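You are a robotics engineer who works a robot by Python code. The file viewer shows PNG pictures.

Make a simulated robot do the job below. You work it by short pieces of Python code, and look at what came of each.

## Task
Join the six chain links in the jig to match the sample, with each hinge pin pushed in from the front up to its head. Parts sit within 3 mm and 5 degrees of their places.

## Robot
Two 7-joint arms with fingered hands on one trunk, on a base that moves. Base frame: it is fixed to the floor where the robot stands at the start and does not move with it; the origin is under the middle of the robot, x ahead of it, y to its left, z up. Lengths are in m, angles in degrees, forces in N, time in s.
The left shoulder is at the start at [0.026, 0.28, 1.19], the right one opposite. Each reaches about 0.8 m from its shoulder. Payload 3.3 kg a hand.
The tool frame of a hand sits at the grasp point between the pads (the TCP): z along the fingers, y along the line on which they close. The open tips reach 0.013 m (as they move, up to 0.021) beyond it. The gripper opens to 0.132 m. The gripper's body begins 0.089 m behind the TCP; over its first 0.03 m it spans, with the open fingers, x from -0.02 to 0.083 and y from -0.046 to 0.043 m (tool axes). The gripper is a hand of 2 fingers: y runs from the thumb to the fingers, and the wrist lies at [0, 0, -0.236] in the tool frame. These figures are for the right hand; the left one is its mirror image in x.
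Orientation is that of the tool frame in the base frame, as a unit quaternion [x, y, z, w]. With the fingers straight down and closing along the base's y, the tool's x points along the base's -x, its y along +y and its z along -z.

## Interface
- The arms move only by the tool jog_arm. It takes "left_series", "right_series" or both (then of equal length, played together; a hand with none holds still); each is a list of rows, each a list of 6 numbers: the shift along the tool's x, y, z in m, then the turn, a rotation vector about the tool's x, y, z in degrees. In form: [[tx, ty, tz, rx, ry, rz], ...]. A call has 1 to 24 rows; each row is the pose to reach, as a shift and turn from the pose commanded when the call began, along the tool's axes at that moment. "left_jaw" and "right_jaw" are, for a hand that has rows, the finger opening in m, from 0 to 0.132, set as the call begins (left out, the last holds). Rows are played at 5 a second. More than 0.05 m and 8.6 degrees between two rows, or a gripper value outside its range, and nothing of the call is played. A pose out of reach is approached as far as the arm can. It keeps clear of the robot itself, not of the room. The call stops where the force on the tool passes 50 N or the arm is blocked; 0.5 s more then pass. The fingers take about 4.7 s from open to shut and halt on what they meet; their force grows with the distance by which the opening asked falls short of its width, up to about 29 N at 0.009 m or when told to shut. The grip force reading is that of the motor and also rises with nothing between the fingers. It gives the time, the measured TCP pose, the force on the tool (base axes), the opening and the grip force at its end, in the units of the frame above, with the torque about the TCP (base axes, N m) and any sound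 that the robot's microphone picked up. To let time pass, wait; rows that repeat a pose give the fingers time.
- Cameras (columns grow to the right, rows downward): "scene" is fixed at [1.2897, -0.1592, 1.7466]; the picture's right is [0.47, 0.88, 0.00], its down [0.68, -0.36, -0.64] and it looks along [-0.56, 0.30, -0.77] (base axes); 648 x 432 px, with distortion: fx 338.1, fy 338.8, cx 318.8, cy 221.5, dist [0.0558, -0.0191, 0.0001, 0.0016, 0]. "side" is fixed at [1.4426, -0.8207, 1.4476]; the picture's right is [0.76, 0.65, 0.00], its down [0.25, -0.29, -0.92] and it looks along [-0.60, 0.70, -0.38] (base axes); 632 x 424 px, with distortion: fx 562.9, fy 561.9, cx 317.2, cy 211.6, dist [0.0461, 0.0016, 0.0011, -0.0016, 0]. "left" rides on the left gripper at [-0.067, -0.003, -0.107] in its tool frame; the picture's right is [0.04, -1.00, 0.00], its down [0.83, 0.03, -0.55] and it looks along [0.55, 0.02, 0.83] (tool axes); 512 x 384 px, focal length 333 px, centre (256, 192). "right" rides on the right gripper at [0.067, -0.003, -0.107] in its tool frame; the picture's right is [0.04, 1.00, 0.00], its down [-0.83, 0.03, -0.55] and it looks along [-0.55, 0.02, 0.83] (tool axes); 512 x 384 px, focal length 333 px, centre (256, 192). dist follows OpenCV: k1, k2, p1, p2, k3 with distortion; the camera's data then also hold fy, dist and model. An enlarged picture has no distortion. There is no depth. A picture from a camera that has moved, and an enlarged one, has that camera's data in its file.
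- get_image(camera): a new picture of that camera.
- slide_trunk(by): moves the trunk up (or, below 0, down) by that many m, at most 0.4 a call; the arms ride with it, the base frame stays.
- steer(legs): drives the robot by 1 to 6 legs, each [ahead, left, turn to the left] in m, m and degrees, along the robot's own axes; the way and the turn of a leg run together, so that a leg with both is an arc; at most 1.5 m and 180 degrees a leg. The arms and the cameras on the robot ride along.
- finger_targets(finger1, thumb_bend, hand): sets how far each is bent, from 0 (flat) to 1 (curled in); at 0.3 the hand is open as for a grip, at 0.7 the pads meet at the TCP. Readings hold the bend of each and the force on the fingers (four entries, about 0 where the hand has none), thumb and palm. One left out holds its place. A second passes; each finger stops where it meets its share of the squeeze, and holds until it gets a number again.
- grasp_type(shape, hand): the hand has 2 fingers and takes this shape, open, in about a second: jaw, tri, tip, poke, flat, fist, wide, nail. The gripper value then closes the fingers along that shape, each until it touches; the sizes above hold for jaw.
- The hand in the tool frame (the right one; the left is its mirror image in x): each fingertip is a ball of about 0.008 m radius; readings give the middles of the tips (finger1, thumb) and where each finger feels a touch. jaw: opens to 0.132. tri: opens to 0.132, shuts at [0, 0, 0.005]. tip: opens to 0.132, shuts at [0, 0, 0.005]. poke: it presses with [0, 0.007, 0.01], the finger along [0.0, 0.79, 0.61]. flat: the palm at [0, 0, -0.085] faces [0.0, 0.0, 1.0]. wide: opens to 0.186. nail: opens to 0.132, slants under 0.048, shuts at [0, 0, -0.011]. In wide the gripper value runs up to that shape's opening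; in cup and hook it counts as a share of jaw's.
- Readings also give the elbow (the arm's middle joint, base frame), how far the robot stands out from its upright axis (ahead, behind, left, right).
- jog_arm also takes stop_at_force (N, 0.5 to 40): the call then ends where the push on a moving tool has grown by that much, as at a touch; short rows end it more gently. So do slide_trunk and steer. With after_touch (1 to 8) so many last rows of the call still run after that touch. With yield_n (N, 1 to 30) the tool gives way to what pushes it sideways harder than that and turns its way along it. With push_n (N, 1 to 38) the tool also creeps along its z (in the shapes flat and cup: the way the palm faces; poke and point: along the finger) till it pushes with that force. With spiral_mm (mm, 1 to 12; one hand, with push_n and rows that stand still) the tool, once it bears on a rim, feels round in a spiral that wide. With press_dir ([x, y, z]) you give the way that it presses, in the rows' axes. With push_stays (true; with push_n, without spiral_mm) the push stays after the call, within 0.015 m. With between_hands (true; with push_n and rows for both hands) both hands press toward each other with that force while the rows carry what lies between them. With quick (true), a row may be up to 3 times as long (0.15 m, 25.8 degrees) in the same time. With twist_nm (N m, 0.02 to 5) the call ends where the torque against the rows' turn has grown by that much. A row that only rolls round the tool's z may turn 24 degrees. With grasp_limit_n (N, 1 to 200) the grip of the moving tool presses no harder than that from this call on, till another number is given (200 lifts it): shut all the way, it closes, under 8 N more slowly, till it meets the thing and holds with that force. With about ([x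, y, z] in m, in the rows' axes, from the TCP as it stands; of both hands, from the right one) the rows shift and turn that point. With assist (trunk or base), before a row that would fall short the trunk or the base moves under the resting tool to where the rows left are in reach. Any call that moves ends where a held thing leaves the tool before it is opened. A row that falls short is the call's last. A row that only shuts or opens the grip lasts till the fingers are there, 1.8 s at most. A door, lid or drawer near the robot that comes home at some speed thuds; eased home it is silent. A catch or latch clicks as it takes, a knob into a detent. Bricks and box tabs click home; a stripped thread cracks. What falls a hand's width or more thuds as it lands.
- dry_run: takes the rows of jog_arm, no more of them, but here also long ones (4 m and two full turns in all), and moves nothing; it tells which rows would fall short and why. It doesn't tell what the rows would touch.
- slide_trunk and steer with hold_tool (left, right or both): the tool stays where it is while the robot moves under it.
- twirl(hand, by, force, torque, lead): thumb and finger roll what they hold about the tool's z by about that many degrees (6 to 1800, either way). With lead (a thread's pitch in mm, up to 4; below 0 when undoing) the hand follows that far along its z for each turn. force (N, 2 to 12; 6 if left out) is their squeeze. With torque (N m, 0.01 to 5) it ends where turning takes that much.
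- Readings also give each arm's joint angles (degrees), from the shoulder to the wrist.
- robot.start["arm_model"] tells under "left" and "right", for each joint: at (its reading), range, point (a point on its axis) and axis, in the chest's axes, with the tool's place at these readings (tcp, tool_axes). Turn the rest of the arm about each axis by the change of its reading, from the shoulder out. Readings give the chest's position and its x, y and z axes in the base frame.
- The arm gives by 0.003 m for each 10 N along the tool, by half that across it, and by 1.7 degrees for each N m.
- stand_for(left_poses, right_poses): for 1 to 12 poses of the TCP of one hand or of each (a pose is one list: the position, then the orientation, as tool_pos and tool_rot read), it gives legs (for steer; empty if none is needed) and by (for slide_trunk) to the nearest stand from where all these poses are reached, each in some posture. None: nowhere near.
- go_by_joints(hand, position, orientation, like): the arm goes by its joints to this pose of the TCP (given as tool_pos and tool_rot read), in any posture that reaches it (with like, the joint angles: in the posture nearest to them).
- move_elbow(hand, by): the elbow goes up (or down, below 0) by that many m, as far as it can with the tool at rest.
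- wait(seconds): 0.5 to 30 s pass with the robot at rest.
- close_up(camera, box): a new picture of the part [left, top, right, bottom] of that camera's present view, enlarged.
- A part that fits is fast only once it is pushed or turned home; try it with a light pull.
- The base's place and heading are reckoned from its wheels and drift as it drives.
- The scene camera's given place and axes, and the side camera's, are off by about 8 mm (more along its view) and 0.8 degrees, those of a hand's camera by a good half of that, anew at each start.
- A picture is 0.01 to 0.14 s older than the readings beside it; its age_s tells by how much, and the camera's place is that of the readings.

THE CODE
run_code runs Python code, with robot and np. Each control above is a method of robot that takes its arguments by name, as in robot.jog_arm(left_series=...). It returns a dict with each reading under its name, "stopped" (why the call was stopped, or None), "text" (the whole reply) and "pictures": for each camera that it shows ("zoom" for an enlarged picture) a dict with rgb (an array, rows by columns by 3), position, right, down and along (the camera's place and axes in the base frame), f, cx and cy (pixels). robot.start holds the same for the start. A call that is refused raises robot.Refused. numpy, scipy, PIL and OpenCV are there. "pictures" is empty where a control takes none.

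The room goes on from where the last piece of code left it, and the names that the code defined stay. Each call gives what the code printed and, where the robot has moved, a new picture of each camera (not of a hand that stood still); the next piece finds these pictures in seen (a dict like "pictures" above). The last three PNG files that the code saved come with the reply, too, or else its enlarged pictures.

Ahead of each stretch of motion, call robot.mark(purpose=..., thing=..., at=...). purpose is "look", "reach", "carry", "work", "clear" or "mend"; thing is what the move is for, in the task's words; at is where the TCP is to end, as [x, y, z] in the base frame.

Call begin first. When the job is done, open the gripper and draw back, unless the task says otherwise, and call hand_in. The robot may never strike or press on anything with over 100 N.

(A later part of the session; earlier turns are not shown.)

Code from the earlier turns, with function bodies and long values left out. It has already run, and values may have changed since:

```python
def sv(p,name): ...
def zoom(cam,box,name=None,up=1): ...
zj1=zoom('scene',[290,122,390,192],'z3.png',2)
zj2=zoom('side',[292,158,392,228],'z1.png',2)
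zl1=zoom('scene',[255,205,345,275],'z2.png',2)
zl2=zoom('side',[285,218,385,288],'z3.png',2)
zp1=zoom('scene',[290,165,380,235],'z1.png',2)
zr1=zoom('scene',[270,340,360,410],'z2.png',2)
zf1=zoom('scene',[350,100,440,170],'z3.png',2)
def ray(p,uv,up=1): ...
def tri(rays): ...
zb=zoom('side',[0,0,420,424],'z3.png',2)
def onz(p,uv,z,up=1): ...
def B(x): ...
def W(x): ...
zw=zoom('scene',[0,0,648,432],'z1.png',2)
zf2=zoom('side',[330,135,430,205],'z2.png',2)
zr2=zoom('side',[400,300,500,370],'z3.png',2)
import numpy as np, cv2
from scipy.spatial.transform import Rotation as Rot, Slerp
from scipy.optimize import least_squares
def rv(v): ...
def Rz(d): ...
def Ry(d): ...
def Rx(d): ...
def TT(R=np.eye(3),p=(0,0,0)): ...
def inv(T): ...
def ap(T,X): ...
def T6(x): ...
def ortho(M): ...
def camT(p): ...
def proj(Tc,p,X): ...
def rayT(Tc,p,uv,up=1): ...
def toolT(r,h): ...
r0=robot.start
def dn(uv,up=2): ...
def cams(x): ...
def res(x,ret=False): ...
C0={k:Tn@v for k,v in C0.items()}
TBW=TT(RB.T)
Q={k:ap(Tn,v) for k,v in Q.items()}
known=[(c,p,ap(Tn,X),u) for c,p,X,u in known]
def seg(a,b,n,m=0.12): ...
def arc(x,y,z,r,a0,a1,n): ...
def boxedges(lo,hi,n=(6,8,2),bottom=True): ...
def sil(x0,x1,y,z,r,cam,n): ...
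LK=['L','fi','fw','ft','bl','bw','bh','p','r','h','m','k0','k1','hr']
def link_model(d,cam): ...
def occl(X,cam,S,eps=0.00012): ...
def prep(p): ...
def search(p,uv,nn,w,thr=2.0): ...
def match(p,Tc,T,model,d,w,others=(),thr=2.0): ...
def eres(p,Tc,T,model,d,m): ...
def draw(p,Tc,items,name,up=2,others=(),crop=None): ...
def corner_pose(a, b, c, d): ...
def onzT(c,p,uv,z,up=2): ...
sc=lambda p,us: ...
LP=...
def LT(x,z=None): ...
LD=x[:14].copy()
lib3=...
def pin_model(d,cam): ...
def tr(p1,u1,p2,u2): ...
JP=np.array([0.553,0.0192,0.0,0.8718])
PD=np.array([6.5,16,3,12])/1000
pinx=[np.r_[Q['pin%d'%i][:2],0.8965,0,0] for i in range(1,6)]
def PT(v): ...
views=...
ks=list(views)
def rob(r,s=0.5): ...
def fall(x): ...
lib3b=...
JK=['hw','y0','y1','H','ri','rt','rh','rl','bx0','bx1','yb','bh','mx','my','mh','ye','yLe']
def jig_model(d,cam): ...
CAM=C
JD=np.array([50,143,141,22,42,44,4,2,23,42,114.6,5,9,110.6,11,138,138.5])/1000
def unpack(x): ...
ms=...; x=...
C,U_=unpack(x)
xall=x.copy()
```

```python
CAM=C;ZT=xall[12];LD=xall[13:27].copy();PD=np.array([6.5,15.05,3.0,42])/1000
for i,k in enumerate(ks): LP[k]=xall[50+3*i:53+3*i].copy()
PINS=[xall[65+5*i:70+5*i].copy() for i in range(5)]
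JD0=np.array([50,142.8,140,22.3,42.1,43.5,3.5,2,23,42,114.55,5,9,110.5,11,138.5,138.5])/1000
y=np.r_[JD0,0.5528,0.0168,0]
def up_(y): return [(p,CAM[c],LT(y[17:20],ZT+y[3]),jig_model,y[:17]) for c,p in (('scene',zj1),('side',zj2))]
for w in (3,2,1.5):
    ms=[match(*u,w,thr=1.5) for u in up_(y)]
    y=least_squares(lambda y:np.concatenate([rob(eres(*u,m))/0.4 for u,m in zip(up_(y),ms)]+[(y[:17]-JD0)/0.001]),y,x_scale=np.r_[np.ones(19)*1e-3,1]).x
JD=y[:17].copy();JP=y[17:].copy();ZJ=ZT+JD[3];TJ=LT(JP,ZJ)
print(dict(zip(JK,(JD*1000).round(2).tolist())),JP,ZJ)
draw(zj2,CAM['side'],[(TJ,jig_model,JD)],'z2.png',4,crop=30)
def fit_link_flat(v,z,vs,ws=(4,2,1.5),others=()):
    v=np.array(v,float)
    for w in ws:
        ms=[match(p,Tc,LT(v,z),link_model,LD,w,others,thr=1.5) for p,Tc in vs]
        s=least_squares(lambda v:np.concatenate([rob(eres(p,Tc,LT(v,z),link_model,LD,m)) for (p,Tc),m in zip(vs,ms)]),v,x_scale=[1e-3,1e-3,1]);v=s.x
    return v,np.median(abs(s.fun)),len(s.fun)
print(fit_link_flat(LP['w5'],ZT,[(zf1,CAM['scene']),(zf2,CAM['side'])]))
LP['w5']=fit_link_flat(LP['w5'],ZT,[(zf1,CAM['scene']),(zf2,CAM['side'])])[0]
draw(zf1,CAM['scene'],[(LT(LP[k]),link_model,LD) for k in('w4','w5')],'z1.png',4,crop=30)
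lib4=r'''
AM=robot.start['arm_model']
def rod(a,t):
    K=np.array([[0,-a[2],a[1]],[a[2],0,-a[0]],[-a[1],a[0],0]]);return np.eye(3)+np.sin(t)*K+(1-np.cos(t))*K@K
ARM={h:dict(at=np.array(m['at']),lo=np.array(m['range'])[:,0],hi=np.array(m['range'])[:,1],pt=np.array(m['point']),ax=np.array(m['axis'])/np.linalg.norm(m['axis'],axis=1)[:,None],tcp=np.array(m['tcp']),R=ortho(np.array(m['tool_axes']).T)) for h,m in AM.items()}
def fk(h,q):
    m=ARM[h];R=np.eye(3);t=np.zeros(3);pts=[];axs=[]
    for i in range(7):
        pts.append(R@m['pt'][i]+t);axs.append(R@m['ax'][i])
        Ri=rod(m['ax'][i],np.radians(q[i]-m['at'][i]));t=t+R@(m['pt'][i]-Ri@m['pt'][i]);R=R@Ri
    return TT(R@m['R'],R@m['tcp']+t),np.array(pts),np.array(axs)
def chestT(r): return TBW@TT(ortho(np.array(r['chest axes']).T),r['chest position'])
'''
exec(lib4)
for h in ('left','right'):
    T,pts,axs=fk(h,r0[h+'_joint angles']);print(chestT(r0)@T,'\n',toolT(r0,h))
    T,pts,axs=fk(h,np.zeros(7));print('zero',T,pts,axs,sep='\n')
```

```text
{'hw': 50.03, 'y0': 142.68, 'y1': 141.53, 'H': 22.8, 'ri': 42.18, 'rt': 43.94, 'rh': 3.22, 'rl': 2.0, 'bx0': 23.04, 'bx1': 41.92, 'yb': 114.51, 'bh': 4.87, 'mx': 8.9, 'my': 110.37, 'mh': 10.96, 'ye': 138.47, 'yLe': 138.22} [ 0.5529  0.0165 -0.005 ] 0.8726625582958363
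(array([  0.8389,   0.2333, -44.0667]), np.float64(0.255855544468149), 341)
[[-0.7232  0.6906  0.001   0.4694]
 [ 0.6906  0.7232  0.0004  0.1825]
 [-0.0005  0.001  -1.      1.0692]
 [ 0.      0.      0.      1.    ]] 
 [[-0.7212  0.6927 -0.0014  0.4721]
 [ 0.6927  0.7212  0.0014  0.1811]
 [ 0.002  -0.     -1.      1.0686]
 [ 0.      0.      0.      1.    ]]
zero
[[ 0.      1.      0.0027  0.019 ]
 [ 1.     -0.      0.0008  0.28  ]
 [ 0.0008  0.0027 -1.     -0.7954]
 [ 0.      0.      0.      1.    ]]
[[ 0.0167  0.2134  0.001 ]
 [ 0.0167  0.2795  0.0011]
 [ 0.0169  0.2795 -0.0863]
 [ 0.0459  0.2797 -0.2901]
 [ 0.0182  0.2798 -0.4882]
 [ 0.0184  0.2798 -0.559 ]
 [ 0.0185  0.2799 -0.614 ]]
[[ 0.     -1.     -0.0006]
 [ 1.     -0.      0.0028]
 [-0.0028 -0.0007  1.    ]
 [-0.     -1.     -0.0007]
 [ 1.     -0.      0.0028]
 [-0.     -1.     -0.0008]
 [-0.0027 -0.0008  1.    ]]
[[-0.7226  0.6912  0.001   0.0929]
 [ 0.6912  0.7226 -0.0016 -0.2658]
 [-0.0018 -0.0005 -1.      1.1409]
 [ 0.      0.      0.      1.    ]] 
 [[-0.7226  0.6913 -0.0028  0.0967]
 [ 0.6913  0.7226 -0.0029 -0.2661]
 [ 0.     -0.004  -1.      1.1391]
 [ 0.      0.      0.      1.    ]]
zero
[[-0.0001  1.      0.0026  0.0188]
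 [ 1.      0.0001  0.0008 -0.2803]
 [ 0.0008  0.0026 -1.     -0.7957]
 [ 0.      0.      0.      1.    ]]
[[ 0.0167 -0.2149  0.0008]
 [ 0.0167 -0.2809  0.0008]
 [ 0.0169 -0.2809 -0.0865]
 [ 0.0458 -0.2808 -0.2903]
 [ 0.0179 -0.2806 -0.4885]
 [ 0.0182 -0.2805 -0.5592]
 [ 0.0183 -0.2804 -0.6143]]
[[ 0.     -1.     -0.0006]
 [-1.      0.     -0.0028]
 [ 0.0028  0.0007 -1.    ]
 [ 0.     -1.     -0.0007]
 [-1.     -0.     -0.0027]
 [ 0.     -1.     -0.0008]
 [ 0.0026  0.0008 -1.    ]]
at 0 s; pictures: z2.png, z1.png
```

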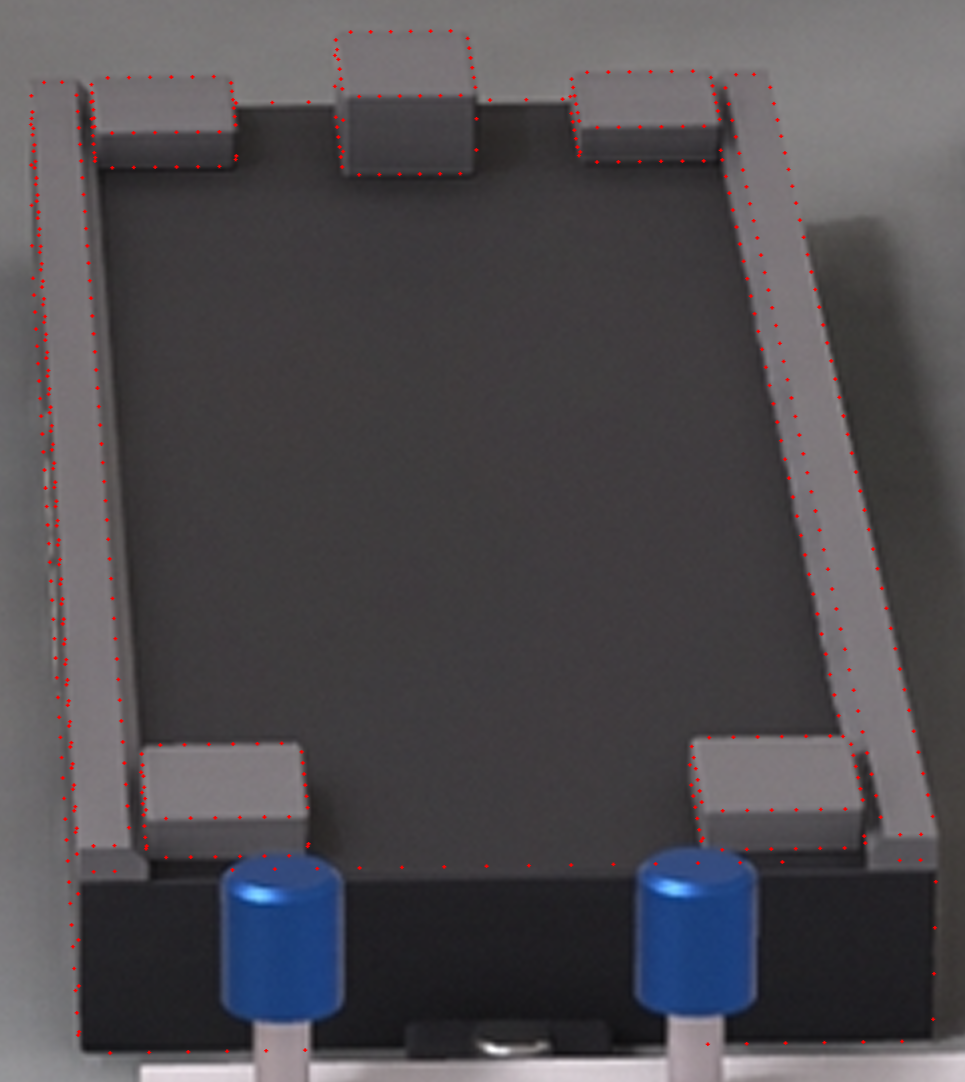

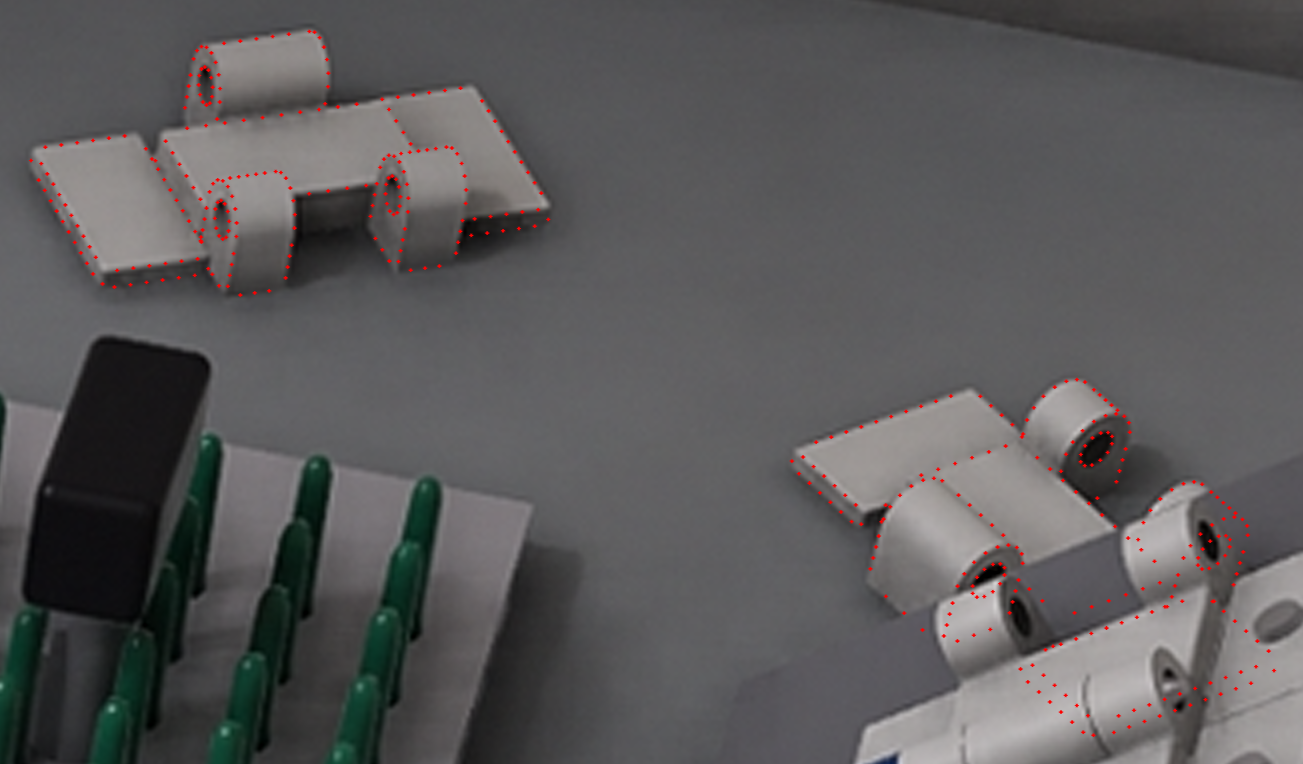

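```python
Wb=lambda X:ap(inv(TBW),X)
for nm,u1,u2 in [('seg1',(412,337),(252,466)),('seg2',(415,417),(252,577)),('seg3',(412,468),(268,690)),('chestR',(308,218),(157,280)),('chestL',(502,172),(387,233)),('seg1 mid',(447,320),(314,448)),('seg2 mid',(470,393),(338,546)),('chest low',(318,262),(152,348))]:
    X,e=tri([rayT(CAM['scene'],zw,u1,2),rayT(CAM['side'],zb,u2,2)]);print(nm,Wb(X),round(e[0],4))
print('handle',tr(zf1,(428,490),zf2,(377,246)),tr(zf1,(517,400),zf2,(432,203)))
print('card low',tr(zw,(700,700),zb,(930,617)),tr(zw,(738,428),zb,(800,440)))
lib5=r'''
def ikstep(h,q,Tt,it=30,wn=0.3):
    m=ARM[h];q=np.array(q,float);mid=(m['lo']+m['hi'])/2;hr=(m['hi']-m['lo'])/2
    for k in range(it):
        T,pts,axs=fk(h,q);e=np.r_[Tt[:3,3]-T[:3,3],0.3*Rot.from_matrix(Tt[:3,:3]@T[:3,:3].T).as_rotvec()]
        J=np.vstack([np.cross(axs,T[:3,3]-pts).T,0.3*axs.T]);u=(q-mid)/hr
        Ji=J.T@np.linalg.inv(J@J.T+1e-5*np.eye(6));dq=Ji@e
        if k<it-4: dq=dq+(np.eye(7)-Ji@J)@(-wn*u**7)
        elif np.linalg.norm(e)<1e-5: break
        dq*=min(1,0.3/(abs(dq).max()+1e-9));q=np.clip(q+np.degrees(dq),m['lo']+1,m['hi']-1)
    return q,np.linalg.norm(e)
def margin(h,q): return np.minimum(q-ARM[h]['lo'],ARM[h]['hi']-q).min()
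def iks(h,Tt,n=14,seed=0):
    rg=np.random.default_rng(seed);m=ARM[h];out=[]
    for i in range(n):
        q,e=ikstep(h,m['lo']+(m['hi']-m['lo'])*rg.uniform(.15,.85,7),Tt,50)
        if e<1e-3 and all(abs(q-o).max()>25 for o in out): out.append(q)
    return sorted(out,key=lambda q:-margin(h,q))
def standT(u,v,hd,dz=0): return TT(Rz(hd),[u,v,0])@TT(Ry(1.7),[0.007,0,1.1897+dz])
R_DOWN=np.array([[0,1,0],[1,0,0],[0,0,-1.]])
def link_grasp(tilt,zb=0.0135,yb=0.019):
    R=Rx(tilt)@R_DOWN
    return TT(R,np.array([0,yb,zb])-R@[0,0,0.005])
def slotT(i): return TJ@TT(p=[0,(2.5-i)*0.038,0])
'''
exec(lib5)
def show(h,Tc,Tt,nm):
    sol=iks(h,inv(Tc)@Tt)
    print(nm,h,'none' if not sol else '')
    for q in sol[:3]: print('    ',q.round(0),round(margin(h,q)),'elbow',ap(Tc,fk(h,q)[1][3]).round(2))
Tc=standT(0.27,-0.23,0)
for k,h,i,t in (('w4','left',0,0),('w5','left',1,25),('w1','left',2,0),('y','right',3,25),('w2','right',4,25),('w3','right',5,25)):
    show(h,Tc,LT(LP[k])@link_grasp(t),k);show(h,Tc,slotT(i)@link_grasp(t),'slot%d'%i)
```

```text
seg1 [ 0.0758 -0.0774  0.7573] 0.0093
seg2 [ 0.158  -0.1362  0.6264] 0.0199
seg3 [ 0.1943 -0.1725  0.4875] 0.0002
chestR [ 0.0715 -0.1749  1.0576] 0.0004
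chestL [0.0807 0.178  1.0573] 0.0003
seg1 mid [0.0898 0.0068 0.7698] 0.0029
seg2 mid [ 0.1555 -0.0027  0.6254] 0.0096
chest low [ 0.0597 -0.1894  0.9658] 0.0017
handle [0.689  0.0849 0.9291] [0.7078 0.1415 0.9252]
card low [ 0.7967 -0.6899  0.8625] [ 0.7437 -0.2348  0.8543]
w4 left 
     [103.  12. 121.  59.  66.  26.  48.] 18 elbow [0.57 0.13 1.23]
     [ 101.   47. -120.   54.  -75.   19.  -49.] 9 elbow [0.51 0.24 1.21]
     [-63. 142.  16.  69. -39.  37. -23.] 3 elbow [0.52 0.22 1.27]
slot0 left 
     [-44. 130.  28. 132. -55.   5. 158.] 12 elbow [0.45 0.26 1.31]
     [ 116.   62. -120.  131.  -76.    3.  157.] 8 elbow [0.45 0.29 1.24]
     [124. -19. 132. 132.  49.   5. 167.] 4 elbow [ 0.54 -0.02  1.33]
w5 left 
     [ 60.  26. -12.  46. -54. -78.   0.] 30 elbow [0.53 0.17 1.08]
     [  89.   28. -101.   35.  -67.  -12.   54.] 17 elbow [0.56 0.16 1.17]
     [  67.    2.   21.   35.   67.  -56. -128.] 17 elbow [0.57 0.07 1.1 ]
slot1 left 
     [ 118.   17. -132.  131.  -73.    6. -167.] 5 elbow [0.56 0.11 1.3 ]
w1 left none
slot2 left none
y right 
     [ -57.  141.   27.  126.  -19.   -8. -166.] 6 elbow [ 0.51 -0.68  1.29]
     [ 117.  -22.  140.  124.   67.  -13. -151.] 1 elbow [ 0.55 -0.42  1.29]
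slot3 right none
w2 right 
     [ 107.   25. -123.  121.  -70.   23.   68.] 14 elbow [ 0.56 -0.61  1.25]
slot4 right none
w3 right 
     [ 99.  11. 112.  75.  66. -12. -82.] 18 elbow [ 0.57 -0.59  1.21]
     [ -52.  128.    3.   85.  -14.   10. -139.] 14 elbow [ 0.46 -0.74  1.28]
     [ 100.   71. -115.   80.  -50.   -1. -164.] 8 elbow [ 0.42 -0.78  1.2 ]
slot5 right none
at 0 s; pictures: none, as the robot has not moved
```

```python
lib6=r'''
def _R(ax,t):
    c,s=np.cos(t),np.sin(t);o=np.ones_like(t);z=0*t
    M={'x':[o,z,z,z,c,-s,z,s,c],'y':[c,z,s,z,o,z,-s,z,c],'z':[c,-s,z,s,c,z,z,z,o]}[ax]
    return np.stack(M,-1).reshape(t.shape+(3,3))
_q7=np.radians(np.arange(-171,172,3.));_q6=np.radians(np.arange(-114,115,3.))
_EU=np.array([-0.0285,0.2912]);_EF=np.array([0.0282,0.1982])  # elbow->shoulder, P5->elbow (x,z)
_a=np.linalg.norm(_EU);_b=np.linalg.norm(_EF);_off=np.arctan2(_EF[0],_EF[1])-np.arctan2(_EU[0],_EU[1])
def aik(h,Tt):
    sg=1 if h=='left' else -1;S=np.array([0.0167,0.28*sg,0.001])
    Rh=Tt[:3,:3]@R_DOWN.T;Wp=Tt[:3,3]-0.2364*Tt[:3,2];s=Rh.T@(S-Wp)
    def ev(q7,q6):
        c,sn=np.cos(sg*q7),np.sin(sg*q7);x=c*s[0]-sn*s[1];y=sn*s[0]+c*s[1]
        X=np.cos(q6)*x-np.sin(q6)*s[2];Z=np.sin(q6)*x+np.cos(q6)*s[2]-0.0708;Y=y+0*q6
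        cs=(X*X+Y*Y+Z*Z-_a*_a-_b*_b)/(2*_a*_b);q4=np.where(abs(cs)<=1,np.arccos(np.clip(cs,-1,1))+_off,np.nan)
        xs=_EF[0]+np.cos(q4)*_EU[0]+np.sin(q4)*_EU[1];zs=_EF[1]-np.sin(q4)*_EU[0]+np.cos(q4)*_EU[1]
        return X-xs,Y,Z,zs,q4
    G7,G6=np.meshgrid(_q7,_q6,indexing='ij');f=ev(G7,G6)[0]
    i,j=np.where(f[:,:-1]*f[:,1:]<0);t=f[i,j]/(f[i,j]-f[i,j+1]);q7=_q7[i];q6=_q6[j]+t*(_q6[1]-_q6[0])
    i,j=np.where(f[:-1]*f[1:]<0);t=f[i,j]/(f[i,j]-f[i+1,j]);q7=np.r_[q7,_q7[i]+t*(_q7[1]-_q7[0])];q6=np.r_[q6,_q6[j]]
    if len(q7)==0: return np.zeros((0,7)),np.zeros((0,3)),np.zeros(0)
    _,Y,Z,zs,q4=ev(q7,q6);t5=np.arctan2(Y*np.sign(zs),Z*np.sign(zs));q5=sg*t5
    Ru=Rh@np.transpose(_R('y',-q4)@_R('x',t5)@_R('y',-q6)@_R('z',sg*q7),(0,2,1))
    t2=np.arcsin(np.clip(-Ru[:,1,2],-1,1));t1=np.arctan2(Ru[:,0,2],Ru[:,2,2]);t3=np.arctan2(Ru[:,1,0],Ru[:,1,1])
    el=S+Ru@np.array([-_EU[0],0,-_EU[1]])
    qa=np.degrees(np.stack([-t1,sg*t2,sg*t3,q4,q5,q6,q7],1));qb=qa.copy();qb[:,0]=(qa[:,0]+360)%360-180;qb[:,1]=180-qa[:,1];qb[:,2]=(qa[:,2]+360)%360-180
    q=np.r_[qa,qb];el=np.r_[el,el];mg=np.minimum(q-ARM[h]['lo'],ARM[h]['hi']-q).min(1);ok=mg>0
    return q[ok],el[ok],mg[ok]
def best(h,Tc,Tt,fam=None,wall=0.32):
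    q,el,mg=aik(h,inv(Tc)@Tt)
    if len(q):
        e=ap(Tc,el);ok=(e[:,1]<wall)&(q[:,1]<90)&((e[:,2]>0.97)|(e[:,0]<0.37))&~((abs(el[:,1])<0.27)&(el[:,0]<0.16))
        if fam is not None: ok&=fam(q)
        if ok.any():
            i=np.argmax(np.where(ok,mg,-1));return mg[i],q[i],e[i]
    return -1,None,None
'''
exec(lib6)
import time
for h in ('left','right'):
    T=fk(h,[40,20,-30,90,20,-60,30])[0];t=time.time();q,el,mg=aik(h,T);print(time.time()-t,len(q),max(abs(fk(h,a)[0]-T).max() for a in q),q[np.argmin(abs(q-[40,20,-30,90,20,-60,30]).sum(1))])
def tbl(h,Tc,poses):
    for nm,T in poses:
        q,el,mg=aik(h,inv(Tc)@T);print(nm,h,len(q))
        sel=[]
        for i in np.argsort(-mg):
            if q[i,1]<90 and all(abs(q[i]-q[j]).max()>60 for j in sel): sel.append(i)
        for i in sel[:4]: print('    ',q[i].round(0),round(mg[i]),ap(Tc,el[i]).round(2))
import itertools
out=[]
t=time.time()
for hd,su,sv,dz in itertools.product((-44,-20,0),(0.26,0.30,0.34),(-0.05,0.03,0.11),(0,0.08,0.16)):
    c=np.array([su,sv,0])-Rz(hd)@[0.024,0.28,0];Tc=standT(c[0],c[1],hd,dz);row=[]
    for k,i in (('w5',0),('w4',1)):
        row.append(max((min(best('left',Tc,LT(LP[k])@link_grasp(t_))[0],best('left',Tc,slotT(i)@link_grasp(t_))[0]),t_) for t_ in (-15,0,15,30)))
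    out.append((round(min(r[0] for r in row)),hd,su,sv,dz,[(round(a),b) for a,b in row]))
print(time.time()-t)
for o in sorted(out,reverse=True)[:20]:print(o)
```

```text
0.0030663013458251953 81 0.0028147985246617657 [ 40.1497  20.055  -30.1442  90.0481  20.1289 -60.0259  30.    ]
0.0019505023956298828 81 0.002728276328281043 [ 39.9679  20.0249 -29.716   90.0712  19.7962 -59.8993  30.    ]
1.9385690689086914
(20, -44, 0.34, -0.05, 0.16, [(20, 30), (24, -15)])
(16, -44, 0.34, 0.03, 0.16, [(16, 15), (18, 15)])
(16, -44, 0.26, 0.03, 0.08, [(18, 30), (16, 15)])
(15, -44, 0.3, 0.03, 0.16, [(15, 30), (20, 15)])
(15, -44, 0.3, 0.03, 0.08, [(15, 30), (19, -15)])
(15, -44, 0.3, -0.05, 0.08, [(15, 30), (22, -15)])
(13, -44, 0.34, -0.05, 0.08, [(13, 15), (23, -15)])
(12, -44, 0.26, 0.03, 0, [(12, 30), (12, 30)])
(11, 0, 0.34, -0.05, 0.16, [(11, 30), (24, -15)])
(11, 0, 0.3, 0.11, 0, [(11, 30), (12, 30)])
(11, -20, 0.34, -0.05, 0.16, [(11, 30), (23, 0)])
(11, -44, 0.34, 0.11, 0.16, [(11, 30), (13, 0)])
(11, -44, 0.34, 0.03, 0.08, [(11, 30), (16, -15)])
(10, -44, 0.26, 0.11, 0.08, [(10, 30), (13, 15)])
(9, 0, 0.34, 0.11, 0.08, [(9, 15), (11, 15)])
(9, -20, 0.34, 0.11, 0.08, [(9, 15), (11, 15)])
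(9, -44, 0.3, 0.11, 0.08, [(15, 15), (9, 15)])
(8, -44, 0.26, 0.11, 0, [(8, 30), (14, 15)])
(7, 0, 0.34, 0.03, 0.16, [(7, 15), (28, -15)])
(7, 0, 0.34, -0.05, 0.08, [(7, 15), (21, -15)])
at 0 s; pictures: none, as the robot has not moved
```

```python
def shT(hd,su,sv,dz):
    c=np.array([su,sv,0])-Rz(hd)@[0.024,0.28,0];return standT(c[0],c[1],hd,dz)
nat=lambda q:(q[:,5]<-15)&(q[:,0]<90)
for title,jobs,grid in (('A',(('w5',0),('w4',1),('w1',2)),((-44,-30,-15),(0.30,0.33,0.36,0.39),(-0.13,-0.09,-0.05,0.0,0.05),(0.1,0.16,0.22,0.27))),
                   ('B',(('y',3),('w2',4),('w3',5)),((-44,-30,-15),(0.24,0.28,0.32,0.36),(-0.40,-0.44,-0.48,-0.52),(0.1,0.16,0.22,0.27)))):
    out=[]
    for hd,su,sv,dz in itertools.product(*grid):
        Tc=shT(hd,su,sv,dz);row=[]
        for k,i in jobs:
            row.append(max((min(best('left',Tc,LT(LP[k])@link_grasp(t_),nat)[0],best('left',Tc,slotT(i)@link_grasp(t_),nat)[0]),t_) for t_ in (-15,0,15,30)))
        out.append((round(min(r[0] for r in row)),hd,su,sv,dz,[(round(a),b) for a,b in row]))
    print(title)
    for o in sorted(out,reverse=True)[:12]:print(o)
Tc=shT(-44,0.34,-0.05,0.16)
tbl('left',Tc,[(k+s,T@link_grasp(t)) for k,i,t in (('w5',0,30),('w4',1,0),('w1',2,0),('y',3,0)) for s,T in (('',LT(LP[k])),(' slot',slotT(i)))])
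```

```text
A
(23, -15, 0.39, -0.05, 0.22, [(23, 30), (27, 0), (27, -15)])
(23, -30, 0.39, -0.05, 0.22, [(23, 30), (27, 0), (25, 0)])
(21, -30, 0.39, 0.05, 0.22, [(21, 15), (30, -15), (24, -15)])
(21, -44, 0.39, 0.05, 0.22, [(21, 15), (26, -15), (26, -15)])
(20, -30, 0.39, 0.0, 0.22, [(20, 15), (29, 0), (25, -15)])
(20, -44, 0.39, 0.05, 0.27, [(20, 30), (37, 0), (25, -15)])
(20, -44, 0.39, 0.0, 0.22, [(20, 15), (27, 0), (26, 0)])
(19, -15, 0.39, 0.0, 0.22, [(19, 15), (33, -15), (25, -15)])
(17, -30, 0.39, 0.05, 0.27, [(20, 30), (39, -15), (17, -15)])
(16, -15, 0.39, -0.09, 0.16, [(18, 30), (19, 0), (16, 0)])
(16, -15, 0.36, 0.0, 0.22, [(16, 30), (31, 0), (21, -15)])
(16, -30, 0.36, 0.0, 0.22, [(16, 30), (31, 0), (22, 0)])
B
(31, -44, 0.36, -0.44, 0.22, [(31, 15), (35, 15), (33, 30)])
(27, -30, 0.36, -0.48, 0.22, [(27, 15), (35, 15), (34, 30)])
(27, -44, 0.36, -0.48, 0.22, [(27, 15), (35, 15), (41, 30)])
(26, -30, 0.32, -0.48, 0.22, [(29, 30), (26, 15), (30, 30)])
(26, -44, 0.32, -0.48, 0.22, [(29, 30), (26, 15), (39, 30)])
(25, -44, 0.36, -0.48, 0.27, [(25, 30), (27, 15), (29, 30)])
(24, -15, 0.36, -0.48, 0.22, [(26, 15), (35, 15), (24, 30)])
(24, -15, 0.36, -0.52, 0.22, [(27, 30), (24, 15), (32, 30)])
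(24, -30, 0.36, -0.52, 0.22, [(28, 30), (24, 15), (42, 30)])
(24, -44, 0.36, -0.52, 0.22, [(28, 30), (24, 15), (45, 30)])
(24, -44, 0.28, -0.44, 0.16, [(24, 15), (25, 0), (29, 30)])
(23, -30, 0.36, -0.44, 0.22, [(28, 15), (35, 15), (23, 30)])
w5 left 72
     [ 14.  43.  50.  34.  -0. -50. -57.] 32 [0.53 0.06 1.16]
     [  48.   66. -121.   29.  -22.   11.   87.] 26 [0.58 0.07 1.24]
     [ 16.  59.   1.  20. -32. -29.   3.] 18 [0.56 0.09 1.21]
w5 slot left 43
     [  69.   -0.  127.  117.   35.  -23. -147.] 20 [ 0.54 -0.22  1.22]
     [ -32.   13.   34.  118.   -4. -104.   21.] 11 [0.3 0.1 1.1]
     [ -38.   37.    4.  116.   58. -108.   -2.] 7 [0.37 0.16 1.15]
     [  -9.   -2.   67.  114.  -70. -110.   45.] 5 [ 0.32 -0.01  1.06]
w4 left 40
     [  23.   79. -112.   32.    1.   47.   -9.] 30 [0.55 0.14 1.27]
     [ 13.  51.  83.  25.  24. -76. 147.] 23 [0.54 0.1  1.19]
     [  -1.   54.   83.   21.  -29.  -73. -162.] 10 [0.51 0.13 1.2 ]
w4 slot left 50
     [139.  70. 133. 118.   2. -13. 147.] 14 [0.58 0.1  1.4 ]
     [-56.  49.  44. 113. -78. -27. 121.] 6 [0.4  0.21 1.24]
     [   1.   -7.   79.  118.   -2. -111.  -33.] 4 [ 0.34 -0.06  1.06]
     [ 78.  33. 128. 114.  66. -23. 168.] 4 [ 0.62 -0.08  1.28]
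w1 left 72
     [  79.   29. -113.   79.  -59.   -6.  148.] 24 [ 0.61 -0.15  1.28]
     [  17.   -1.   -1.   87.   -2. -102.    9.] 13 [ 0.41 -0.12  1.08]
     [  23.    5.  -23.   79.   60. -105.  -33.] 10 [ 0.44 -0.13  1.09]
     [  24.   -6.   21.   78.  -63. -105.   51.] 10 [ 0.42 -0.16  1.09]
w1 slot left 42
     [-57.  58.  35. 118. -72. -27. 133.] 9 [0.44 0.21 1.26]
     [147.  74. 139. 121. -13. -17. 150.] 8 [0.58 0.12 1.39]
     [  -3.   -9.   68.  121.    3. -111.  -27.] 4 [ 0.32 -0.05  1.06]
     [ 92.  35. 137. 120.  47. -21. 168.] 4 [ 0.63 -0.08  1.33]
y left 26
     [ 55.  -3. -12.  23. -29. -74.  48.] 20 [ 0.5  -0.24  1.2 ]
y slot left 26
     [-54.  70.  23. 121. -64. -27. 146.] 12 [0.49 0.19 1.28]
     [  -6.  -11.   59.  124.    3. -110.  -18.] 5 [ 0.3  -0.06  1.06]
     [  26.  -14.  102.  122.  -59. -114.   -2.] 1 [ 0.39 -0.16  1.08]
     [101.  36. 146. 123.  31. -22. 171.] 1 [ 0.63 -0.07  1.36]
at 0 s; pictures: none, as the robot has not moved
```

```python
FLIP=TT(Rz(180))
def link_grasp(tilt,flip=False,zb=0.0135,yb=0.019,tipz=0.005):
    R=Rx(tilt)@R_DOWN@(Rz(180) if flip else np.eye(3))
    return TT(R,np.array([0,yb,zb])-R@[0,0,tipz])
Tc=standT(0.178,-0.185,-43.7,0.21)
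UP=lambda d:TT(p=[0,0,d])
tbl('left',Tc,[(k+s+str(f),T@link_grasp(t,f)) for k,i,t,f in (('w5',0,15,False),('w4',1,0,False),('w4',1,0,True),('w1',2,0,False),('w1',2,0,True)) for s,T in (('',LT(LP[k])),(' slot',slotT(i)),(' slot+8',UP(0.08)@slotT(i)))])
Th=UP(0.10)@LT(LP['w5'])@link_grasp(15)
q,el,mg=aik('left',inv(Tc)@Th)
q0=np.array(r0['left_joint angles'])
for i in np.argsort(q[:,2])[::4]:
    if q[i,1]<90 and mg[i]>10:
        pts=np.array([(Tc@fk('left',q0+(q[i]-q0)*s)[0])[:3,3] for s in np.linspace(0,1,21)])
        print(q[i].round(0),round(mg[i]),'len',np.linalg.norm(np.diff(pts,axis=0),axis=1).sum().round(2),pts.min(0).round(2),pts.max(0).round(2))
print('rear table',onzT(CAM['scene'],zw,(293,508),0))
def pose7(T):
    Tw=inv(TBW)@T;return list(map(float,np.r_[Tw[:3,3],Rot.from_matrix(Tw[:3,:3]).as_quat()]))
print(robot.stand_for(left_poses=[pose7(T@link_grasp(t,f)) for k,i,t,f in (('w5',0,15,False),('w4',1,0,True),('w1',2,0,False)) for T in (LT(LP[k]),slotT(i))])['text'])
```

```text
w5False left 45
     [ 18.  40.  57.  30.   1. -58. -66.] 28 [0.58 0.1  1.21]
     [  44.   62. -123.   26.  -18.   27.   93.] 24 [0.63 0.11 1.27]
w5 slotFalse left 58
     [-33.   0.  29. 119.  30. -93. -12.] 22 [0.29 0.11 1.15]
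     [-33.  72. -16. 117. -62. -43. 153.] 19 [0.55 0.22 1.3 ]
     [  56.   -5.  123.  117.   57.  -41. -150.] 18 [ 0.55 -0.16  1.22]
     [-21. -12.  57. 119. -31. -93.  18.] 11 [0.29 0.04 1.13]
w5 slot+8False left 8
     [ -13.  -15.   65.  135.  -20. -110.   -3.] 5 [0.31 0.01 1.12]
     [ -45.   28.   11.  134.   62. -111.   -9.] 4 [0.37 0.22 1.21]
     [-65.  79.  23. 134. -76. -36. 170.] 1 [0.57 0.23 1.36]
w4False left 186
     [  6.  82. -82.  57. -13.  25. -21.] 55 [0.59 0.2  1.33]
     [-27.  74. -20.  50. -41.  17. -48.] 39 [0.57 0.21 1.31]
     [ 14.  33.  83.  47.  46. -78. 126.] 37 [0.55 0.1  1.18]
     [  -6.   36.   83.   45.  -50.  -75. -139.] 33 [0.5  0.16 1.18]
w4 slotFalse left 41
     [-50.  46.  23. 117. -67. -39. 124.] 16 [0.44 0.25 1.26]
     [ -20.   -8.   42.  118.   53. -100.  -51.] 15 [0.31 0.04 1.12]
     [  22.  -15.  116.  116.  -73. -103.    0.] 8 [ 0.42 -0.1   1.13]
     [ -1. -22.  79. 120. -12. -98. -24.] 1 [ 0.33 -0.05  1.12]
w4 slot+8False left 8
     [158.  72. 126. 135. -13. -28. 150.] 9 [0.62 0.18 1.45]
     [ 77.  23. 125. 134.  79. -30. 156.] 5 [ 0.66 -0.07  1.32]
     [-61.  53.  40. 134. -82. -30. 146.] 2 [0.46 0.27 1.31]
w4True left 189
     [-27.  74. -20.  50. -41.  17. 132.] 39 [0.57 0.21 1.31]
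     [ -4.  35.  85.  47. -46. -77.  36.] 38 [0.5  0.15 1.18]
     [ 14.  33.  83.  47.  46. -78. -54.] 37 [0.55 0.1  1.18]
     [  6.  82. -82.  57. -13.  25. 159.] 13 [0.59 0.2  1.33]
w4 slotTrue left 42
     [-50.  46.  23. 117. -67. -39. -56.] 16 [0.44 0.25 1.26]
     [ -20.   -8.   42.  118.   53. -100.  129.] 15 [0.31 0.04 1.12]
     [ 65.  16. 135. 117.  67. -39.  -2.] 12 [ 0.63 -0.09  1.26]
     [ 10. -21.  97. 119. -41. -99. 168.] 2 [ 0.36 -0.08  1.12]
w4 slot+8True left 8
     [158.  72. 126. 135. -13. -28. -30.] 9 [0.62 0.18 1.45]
     [ 77.  23. 125. 134.  79. -30. -24.] 5 [ 0.66 -0.07  1.32]
     [-61.  53.  40. 134. -82. -30. -34.] 2 [0.46 0.27 1.31]
w1False left 121
     [  69.   14. -109.   63.  -59.   -9.  146.] 25 [ 0.61 -0.15  1.28]
     [ 27.   1.  -8.  63. -59. -85.  72.] 24 [ 0.5  -0.1   1.15]
     [ 18.  -4. -12.  74.   1. -91.  18.] 19 [ 0.45 -0.09  1.13]
     [ 25. -12. -14.  62.  62. -84. -38.] 11 [ 0.44 -0.14  1.15]
w1 slotFalse left 33
     [-40.  73. -11. 121. -45. -36. 144.] 23 [0.55 0.23 1.31]
     [ 13.  84. -76. 121. -30. -34. 150.] 22 [0.6  0.2  1.34]
     [-23.  -6.  30. 120.  53. -99. -39.] 16 [0.3  0.06 1.13]
     [  68.   82. -138.  121.  -22.  -33.  153.] 9 [0.62 0.17 1.36]
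w1 slot+8False left 1
w1True left 115
     [  72.   13. -115.   65.  -55.   -5.  -30.] 29 [ 0.61 -0.15  1.29]
     [  27.    1.   -8.   63.  -59.  -85. -108.] 24 [ 0.5  -0.1   1.15]
     [ 22.  -9. -17.  67.  49. -88. 156.] 14 [ 0.44 -0.12  1.14]
     [  18.   -4.  -12.   74.    1.  -91. -162.] 10 [ 0.45 -0.09  1.13]
w1 slotTrue left 36
     [-40.  73. -11. 121. -45. -36. -36.] 23 [0.55 0.23 1.31]
     [ 13.  84. -76. 121. -30. -34. -30.] 23 [0.6  0.2  1.34]
     [-23.  -6.  30. 120.  53. -99. 141.] 16 [0.3  0.06 1.13]
     [ 64.   4. 130. 119.  70. -42.   9.] 14 [ 0.6  -0.14  1.25]
w1 slot+8True left 1
[  87.   83. -136.   56.  -41.   10.   75.] 11 len 2.89 [ 0.37 -0.4   0.97] [0.98 0.35 1.94]
[ 58.  84. -97.  54. -47.   6.  68.] 37 len 2.72 [ 0.49 -0.35  0.97] [0.99 0.35 1.93]
[ 28.  82. -57.  51. -53.   1.  60.] 31 len 2.47 [ 0.6  -0.27  0.97] [1.01 0.35 1.87]
[ 14.  80. -36.  48. -57.  -5.  54.] 27 len 2.31 [ 0.65 -0.21  0.97] [1.03 0.35 1.83]
[  7.  78. -20.  46. -61. -10.  48.] 23 len 2.18 [ 0.65 -0.16  0.97] [1.05 0.35 1.79]
[  3.  75.  -8.  44. -64. -17.  42.] 20 len 2.07 [ 0.65 -0.11  0.97] [1.07 0.35 1.75]
[  2.  72.   3.  43. -66. -24.  36.] 18 len 1.96 [ 0.65 -0.07  0.97] [1.08 0.35 1.72]
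[  1.  69.  12.  42. -67. -30.  31.] 17 len 1.87 [ 0.65 -0.04  0.97] [1.09 0.35 1.69]
[  1.  67.  19.  41. -67. -36.  27.] 17 len 1.79 [ 0.65 -0.01  0.97] [1.1  0.35 1.66]
[  1.  64.  28.  41. -67. -43.  21.] 17 len 1.68 [ 0.65 -0.    0.97] [1.1  0.34 1.62]
[  1.  60.  36.  42. -67. -51.  15.] 17 len 1.58 [ 0.65 -0.    0.97] [1.1  0.33 1.58]
[  2.  57.  43.  43. -65. -57.  10.] 19 len 1.5 [ 0.65 -0.    0.97] [1.1  0.33 1.55]
[  3.  54.  49.  45. -63. -63.   4.] 21 len 1.41 [ 0.65 -0.    0.97] [1.09 0.32 1.51]
[  4.  51.  54.  47. -60. -69.  -3.] 24 len 1.33 [ 0.65 -0.    0.97] [1.09 0.31 1.48]
[  22.   35.   57.   57.   39.  -81. -103.] 34 len 0.74 [ 0.65 -0.    0.97] [0.99 0.24 1.28]
[  25.   36.   57.   54.   46.  -79. -111.] 36 len 0.71 [ 0.65 -0.    0.97] [0.99 0.24 1.28]
[ 18.  35.  57.  59.  29. -83. -93.] 32 len 0.77 [ 0.65 -0.    0.97] [1.   0.24 1.28]
[  27.   36.   58.   52.   51.  -76. -117.] 33 len 0.69 [ 0.65 -0.    0.97] [0.98 0.24 1.28]
[ 16.  35.  58.  61.  20. -84. -84.] 31 len 0.81 [ 0.65 -0.    0.97] [1.01 0.24 1.28]
[ 15.  35.  59.  62.  13. -85. -78.] 30 len 0.83 [ 0.65 -0.    0.97] [1.01 0.24 1.29]
[  31.   37.   60.   49.   57.  -72. -125.] 27 len 0.67 [ 0.65 -0.    0.97] [0.97 0.24 1.28]
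[ 13.  35.  61.  63.   3. -85. -69.] 30 len 0.87 [ 0.65 -0.    0.97] [1.02 0.24 1.31]
[  34.   37.   62.   47.   59.  -69. -129.] 25 len 0.65 [ 0.65 -0.    0.97] [0.97 0.24 1.28]
[ 12.  36.  62.  62.  -7. -85. -60.] 30 len 0.92 [ 0.65 -0.    0.97] [1.03 0.25 1.32]
[  8.  42.  63.  56. -42. -80. -27.] 35 len 1.12 [ 0.65 -0.    0.97] [1.06 0.28 1.4 ]
[  8.  41.  64.  57. -39. -81. -30.] 34 len 1.09 [ 0.65 -0.    0.97] [1.06 0.28 1.39]
[ 10.  38.  64.  61. -24. -84. -45.] 31 len 1.0 [ 0.65 -0.    0.97] [1.04 0.27 1.35]
[  9.  39.  64.  59. -30. -83. -39.] 32 len 1.04 [ 0.65 -0.    0.97] [1.05 0.27 1.37]
[  40.   38.   68.   44.   64.  -60. -139.] 20 len 0.62 [ 0.65 -0.    0.97] [0.95 0.24 1.28]
[  44.   39.   72.   42.   66.  -54. -145.] 18 len 0.59 [ 0.65 -0.    0.97] [0.94 0.24 1.28]
[  47.   40.   77.   42.   67.  -48. -150.] 17 len 0.57 [ 0.65 -0.    0.97] [0.93 0.24 1.28]
[  51.   41.   84.   41.   67.  -40. -156.] 16 len 0.55 [ 0.65 -0.    0.97] [0.91 0.24 1.28]
[  55.   42.   90.   41.   67.  -33. -162.] 10 len 0.53 [ 0.65 -0.    0.97] [0.9  0.24 1.28]
[ 83.  50. 130.  55.  44.   8. 156.] 16 len 0.47 [ 0.65 -0.    0.97] [0.85 0.24 1.28]
[ 88.  52. 136.  57.  38.  12. 149.] 11 len 0.47 [ 0.65 -0.    0.97] [0.85 0.24 1.28]
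rear table [-0.5525 -0.2176  0.    ]
legs: [[0.15, 0.0, 0.0], [0.0, 0.0, -15.0]]
by: -0.2
at 0 s; pictures: scene, side
```

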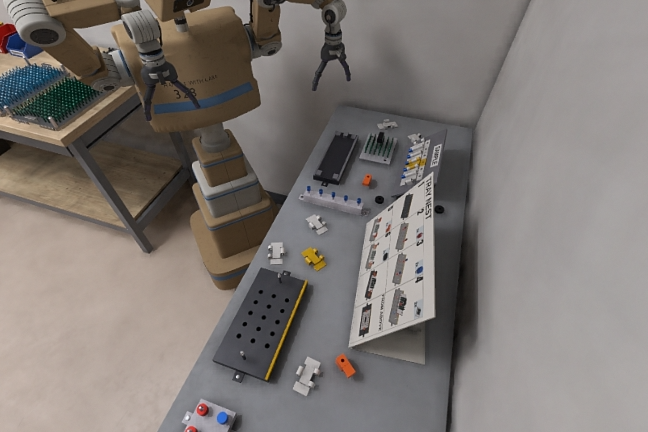

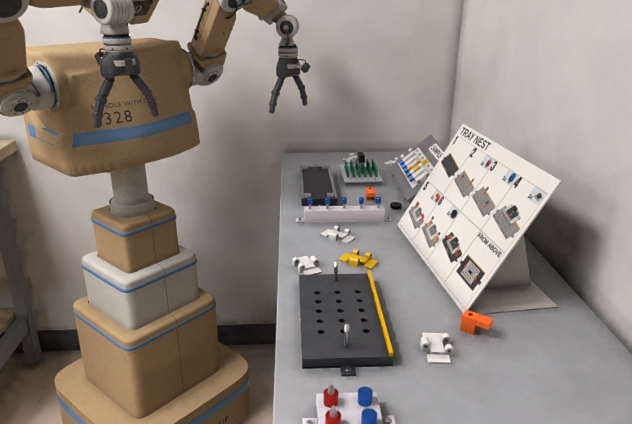

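```python
def tb1(Tc,poses,n=2):
    for nm,T in poses:
        q,el,mg=aik('left',inv(Tc)@T);sel=[]
        for i in np.argsort(-mg):
            if q[i,1]<90 and all(abs(q[i]-q[j]).max()>70 for j in sel): sel.append(i)
        print('%-14s'%nm,' | '.join('%s %d'%(q[i].round(0).astype(int),mg[i]) for i in sel[:n]))
def jobs(js): return [(k+s+' '+str(t)+'FU'[not f],T@link_grasp(t,f)) for k,i,t,f in js for s,T in (('',LT(LP[k])),('+6',UP(0.06)@LT(LP[k])),(' sl',slotT(i)),(' sl+4',UP(0.04)@slotT(i)))]
print('A');tb1(shT(-43.7,0.36,0.01,0.17),jobs((('w4',0,-20,False),('w1',1,-20,False),('w5',2,25,False),('w5',2,25,True))),3)
print('B');tb1(shT(-43.7,0.30,-0.45,0.17),jobs((('w5',2,25,False),('y',3,20,False),('w2',4,20,False),('w3',5,30,False))),3)
def hingeT(j): return TJ@TT(p=[-0.0211,(2-j)*0.038,LD[9]])
def pin_grasp(a,xg=-0.009,off=0.002,tipz=0.005):
    a=np.radians(a);z=np.array([np.cos(a),0,-np.sin(a)]);x=np.array([-np.sin(a),0,-np.cos(a)]);R=np.stack([x,np.cross(z,x),z],1)
    return TT(R,np.array([xg,0,off])-tipz*z)
def pinT(i,yaw): v=PINS[i];return TT(rv([v[3],v[4],0])@Rz(yaw)@Ry(90),v[:3])
for a in (15,30,45):
    out=[]
    for hd,su,sv in itertools.product((-44,-20,0),(0.0,0.06,0.12,0.18,0.24),(-0.35,-0.27,-0.2,-0.12,-0.04)):
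        Tc=shT(hd,su,sv,0.17)
        m1=min(best('left',Tc,TT(p=[dx,0,0])@hingeT(j)@pin_grasp(a))[0] for j in (0,4) for dx in (0,-0.06))
        if m1<10: continue
        for yaw in (0,-45,-90,-135,180,135,90,45):
            m2=min(best('left',Tc,UP(dz)@pinT(i,yaw)@pin_grasp(a),lambda q:q[:,5]<10)[0] for i in (0,4) for dz in (0,0.05))
            out.append((round(min(m1,m2)),hd,su,sv,yaw,round(m1),round(m2)))
    print(a);[print(o) for o in sorted(out,reverse=True)[:8]]
```

```text
A
w4 -20U        [   1   45   55   44  -54  -84 -115] 30 | [  52   72 -111   43  -54   19  -33] 30 | [ 16  36  46  42  56 -82 144] 27
w4+6 -20U      [ 76  44 120  60  58  16  57] 26 | [  73   83 -118   57  -65   10  -36] 19 | [   8   43   72   51  -74 -104 -108] 10
w4 sl -20U     [128  77 127 107  33   4 138] 20 | [-56  36  51 102 -75  -9  97] 9
w4 sl+4 -20U   [137  70 113 114  38   5 138] 29 | [-60  37  59 110 -80  -6 104] 4
w1 -20U        [  71   32 -105   71  -46    6  135] 37 | [ 30  -8  34  63 -68 -93  47] 15 | [ 28 -12  11  70  49 -96 -48] 10
w1+6 -20U      [  78   36 -103   82  -52    5  141] 31 | [  24  -14   19   88   -1 -108   -6] 7 | [  96  -16  141   81   59    1 -150] 6
w1 sl -20U     [130  76 132 113  26  -1 138] 14 | [-54  38  46 109 -72 -13 105] 11
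w1 sl+4 -20U   [142  69 117 120  30   0 138] 24 | [-59  39  54 117 -77  -9 113] 6
w5 25U         [ 11  34  49  51   0 -63 -54] 48 | [  51   71 -104   44  -34    0   78] 42 | [  6  58   7  40 -43 -39  18] 37
w5+6 25U       [ 22  31  53  60  39 -70 -99] 44 | [  2  44  48  60 -40 -70 -12] 44 | [ 57  82 -95  58 -45  -9  72] 38
w5 sl 25U      [  80   53 -134  118  -69  -22 -159] 13 | [  81  -19  136  121   29  -15 -132] 4
w5 sl+4 25U    [  86  -21  132  128   34  -15 -138] 2 | [  95   50 -147  127  -66  -18 -153] 0
w5 25F         [ 12  34  49  51   3 -63 123] 48 | [  51   71 -104   44  -34    0 -102] 42 | [ 54  36 110  39  44 -15  21] 37
w5+6 25F       [ 22  31  53  60  39 -70  81] 44 | [  57   82  -95   58  -45   -9 -108] 38 | [ 69  35 111  57  48 -12   1] 35
w5 sl 25F      [  80   53 -134  118  -69  -22   21] 13 | [ 81 -19 136 121  29 -15  48] 4
w5 sl+4 25F    [ 86 -21 132 128  34 -15  42] 2 | [  95   50 -147  127  -66  -18   27] 0
B
w5 25U         
w5+6 25U       
w5 sl 25U      [-17  38  92  45   0 -65 -45] 42 | [-27  81 -79  45   0  19 135] 37 | [-41  54  59  26 -47 -33  27] 24
w5 sl+4 25U    [ -6  42  97  50  36 -68 -87] 46 | [-27  39  93  52 -30 -71 -15] 38 | [-60  59  50  39 -55 -18  55] 5
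y 20U          [  77   58 -123   95  -61  -25  141] 23 | [ -6  19  13 101  -1 -97   0] 18 | [   1   29  -15   94   70 -101  -45] 13
y+6 20U        [  92   61 -130  106  -68  -22  147] 15 | [  81  -16  114  109   47  -14 -165] 6 | [  -5   20   15  111    3 -109   -6] 6
y sl 20U       [ -2  38  97  50  36 -68 -87] 46 | [-23  36  92  52 -30 -71 -15] 43 | [-23  87 -85  56   5  17 138] 34
y sl+4 20U     [-25  37  98  56 -46 -77  -3] 37 | [ -4  39  93  57  45 -77 -93] 37 | [138  85 105  64  14  15 144] 28
w2 20U         [  58   74 -104  105  -46    1  -90] 37 | [ 80   8 133 102  66  -6 -45] 13 | [   5   66  -30  101  -72   -9 -100] 11
w2+6 20U       [  83   81 -120  116  -53    3  -84] 26 | [ 92   8 130 115  65   0 -53] 16 | [  6  75 -27 114 -75  -3 -89] 9
w2 sl 20U      [ -2  31  89  63  43 -75 -88] 40 | [-23  31  89  63 -43 -75   1] 40 | [126  87 130  69   2   9 138] 17
w2 sl+4 20U    [-20  32  98  68 -53 -84   3] 30 | [ -6  32  83  68  53 -84 -93] 30 | [134  79 111  76  11   9 144] 28
w3 30U         [ 50  14 -48  39 -23 -56   3] 37 | [  70    5 -124   24  -44   -8   72] 22 | [ 42  -3 -10  37  29 -52 -69] 20
w3+6 30U       [ 51  19 -43  53 -41 -66  15] 42 | [  80   15 -115   47  -54  -19   75] 30 | [ 39   6 -22  58  23 -73 -57] 29
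w3 sl 30U      [-10  19  69  79  46 -76 -69] 38 | [-28  24  72  80 -39 -78  18] 37 | [  37   30  113   77   55  -32 -141] 29
w3 sl+4 30U    [-23  24  83  86 -55 -86  21] 28 | [-16  22  64  86  55 -86 -72] 28 | [147  77 119  91 -17  -9 141] 22
15
(29, 0, 0.18, -0.2, 135, 36, 29)
(29, -20, 0.18, -0.12, 135, 30, 29)
(28, 0, 0.18, -0.12, 135, 37, 28)
(28, -20, 0.18, -0.2, 135, 28, 29)
(27, -20, 0.18, -0.04, 135, 27, 27)
(26, 0, 0.24, -0.04, 135, 28, 26)
(22, 0, 0.18, -0.12, 180, 37, 22)
(22, 0, 0.18, -0.2, 180, 36, 22)
30
(31, -20, 0.12, -0.12, 135, 35, 31)
(30, 0, 0.18, -0.27, 135, 36, 30)
(30, 0, 0.12, -0.27, 180, 39, 30)
(30, -20, 0.12, -0.27, 180, 35, 30)
(29, -20, 0.18, -0.27, 135, 29, 30)
(29, -20, 0.12, -0.2, 135, 32, 29)
(28, 0, 0.18, -0.04, 135, 34, 28)
(28, 0, 0.12, -0.2, 180, 39, 28)
45
(34, -20, 0.06, -0.2, 180, 45, 34)
(34, -44, 0.06, -0.2, 180, 37, 34)
(33, 0, 0.06, -0.2, 180, 45, 33)
(32, 0, 0.18, -0.27, 135, 37, 32)
(31, 0, 0.12, -0.04, 135, 31, 34)
(31, 0, 0.12, -0.12, 180, 31, 31)
(31, 0, 0.12, -0.12, 135, 31, 35)
(31, -20, 0.18, -0.27, 135, 32, 31)
at 0 s; pictures: none, as the robot has not moved
```

```python
fams={'nat':nat,'up+':lambda q:(q[:,2]>50)&(q[:,0]>45)&(q[:,5]>-45),'out':lambda q:(q[:,2]<-20)&(q[:,5]>-50)}
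def fm(Tc,T):
    q,el,mg=aik('left',inv(Tc)@T)
    if not len(q): return {k:-1 for k in fams}
    e=ap(Tc,el);ok=(e[:,1]<0.33)&(q[:,1]<90)
    return {k:(mg[ok&f(q)].max() if (ok&f(q)).any() else -1) for k,f in fams.items()}
t=time.time();resA={k:[] for k in fams}
for su,sv,dz in itertools.product((0.27,0.30,0.33,0.36),(-0.1,-0.03,0.04),(-0.1,0,0.09,0.18)):
    Tc=shT(-43.7,su,sv,dz);rows={k:[] for k in fams}
    for k,i in (('w5',0),('w4',1),('w1',2)):
        c={f:[] for f in fams}
        for t_,fl in itertools.product((-15,0,15,30),(False,True)):
            G=link_grasp(t_,fl);ms_=[fm(Tc,T@G) for T in (LT(LP[k]),UP(.06)@LT(LP[k]),slotT(i),UP(.04)@slotT(i))]
            for f in fams: c[f].append((round(min(m[f] for m in ms_)),t_,fl))
        for f in fams: rows[f].append(max(c[f]))
    for f in fams: resA[f].append((min(r[0] for r in rows[f][:2]),su,sv,dz,rows[f]))
print(time.time()-t)
for f in fams:
    print(f);[print(o) for o in sorted(resA[f],reverse=True)[:7]]
```

```text
8.451965570449829
nat
(16, 0.36, -0.03, 0.18, [(16, 30, True), (16, 15, True), (5, 0, True)])
(10, 0.36, 0.04, 0.18, [(15, 15, True), (10, 0, True), (12, -15, True)])
(4, 0.33, 0.04, 0.18, [(4, 30, True), (17, 0, True), (16, 0, True)])
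(2, 0.36, -0.03, 0.09, [(2, 30, True), (3, 30, True), (-1, 30, True)])
(-1, 0.36, 0.04, 0.09, [(-1, 30, True), (-1, 30, True), (-1, 30, True)])
(-1, 0.36, 0.04, 0, [(-1, 30, True), (-1, 30, True), (-1, 30, True)])
(-1, 0.36, 0.04, -0.1, [(-1, 30, True), (-1, 30, True), (-1, 30, True)])
up+
(14, 0.27, 0.04, 0, [(14, 30, True), (19, -15, True), (10, -15, True)])
(14, 0.27, -0.03, -0.1, [(14, 30, True), (19, -15, True), (10, -15, True)])
(13, 0.3, 0.04, 0.09, [(13, 30, True), (19, -15, True), (9, -15, True)])
(13, 0.27, -0.03, 0, [(16, 30, True), (13, 0, True), (13, -15, True)])
(12, 0.3, -0.1, -0.1, [(12, 30, True), (14, -15, True), (13, -15, True)])
(12, 0.27, 0.04, -0.1, [(12, 30, True), (17, -15, True), (5, 0, True)])
(10, 0.33, -0.03, 0.09, [(10, 30, True), (17, -15, True), (7, -15, True)])
out
(5, 0.36, 0.04, 0.18, [(5, 15, True), (5, 30, True), (-1, 30, True)])
(4, 0.33, 0.04, 0.18, [(4, 30, True), (8, 30, True), (19, 0, True)])
(-1, 0.36, 0.04, 0.09, [(-1, 30, True), (-1, 30, True), (-1, 30, True)])
(-1, 0.36, 0.04, 0, [(-1, 30, True), (-1, 30, True), (-1, 30, True)])
(-1, 0.36, 0.04, -0.1, [(-1, 30, True), (-1, 30, True), (-1, 30, True)])
(-1, 0.36, -0.03, 0.18, [(6, 30, True), (-1, 30, True), (15, 15, True)])
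(-1, 0.36, -0.03, 0.09, [(-1, 30, True), (-1, 30, True), (-1, 30, True)])
at 0 s; pictures: none, as the robot has not moved
```

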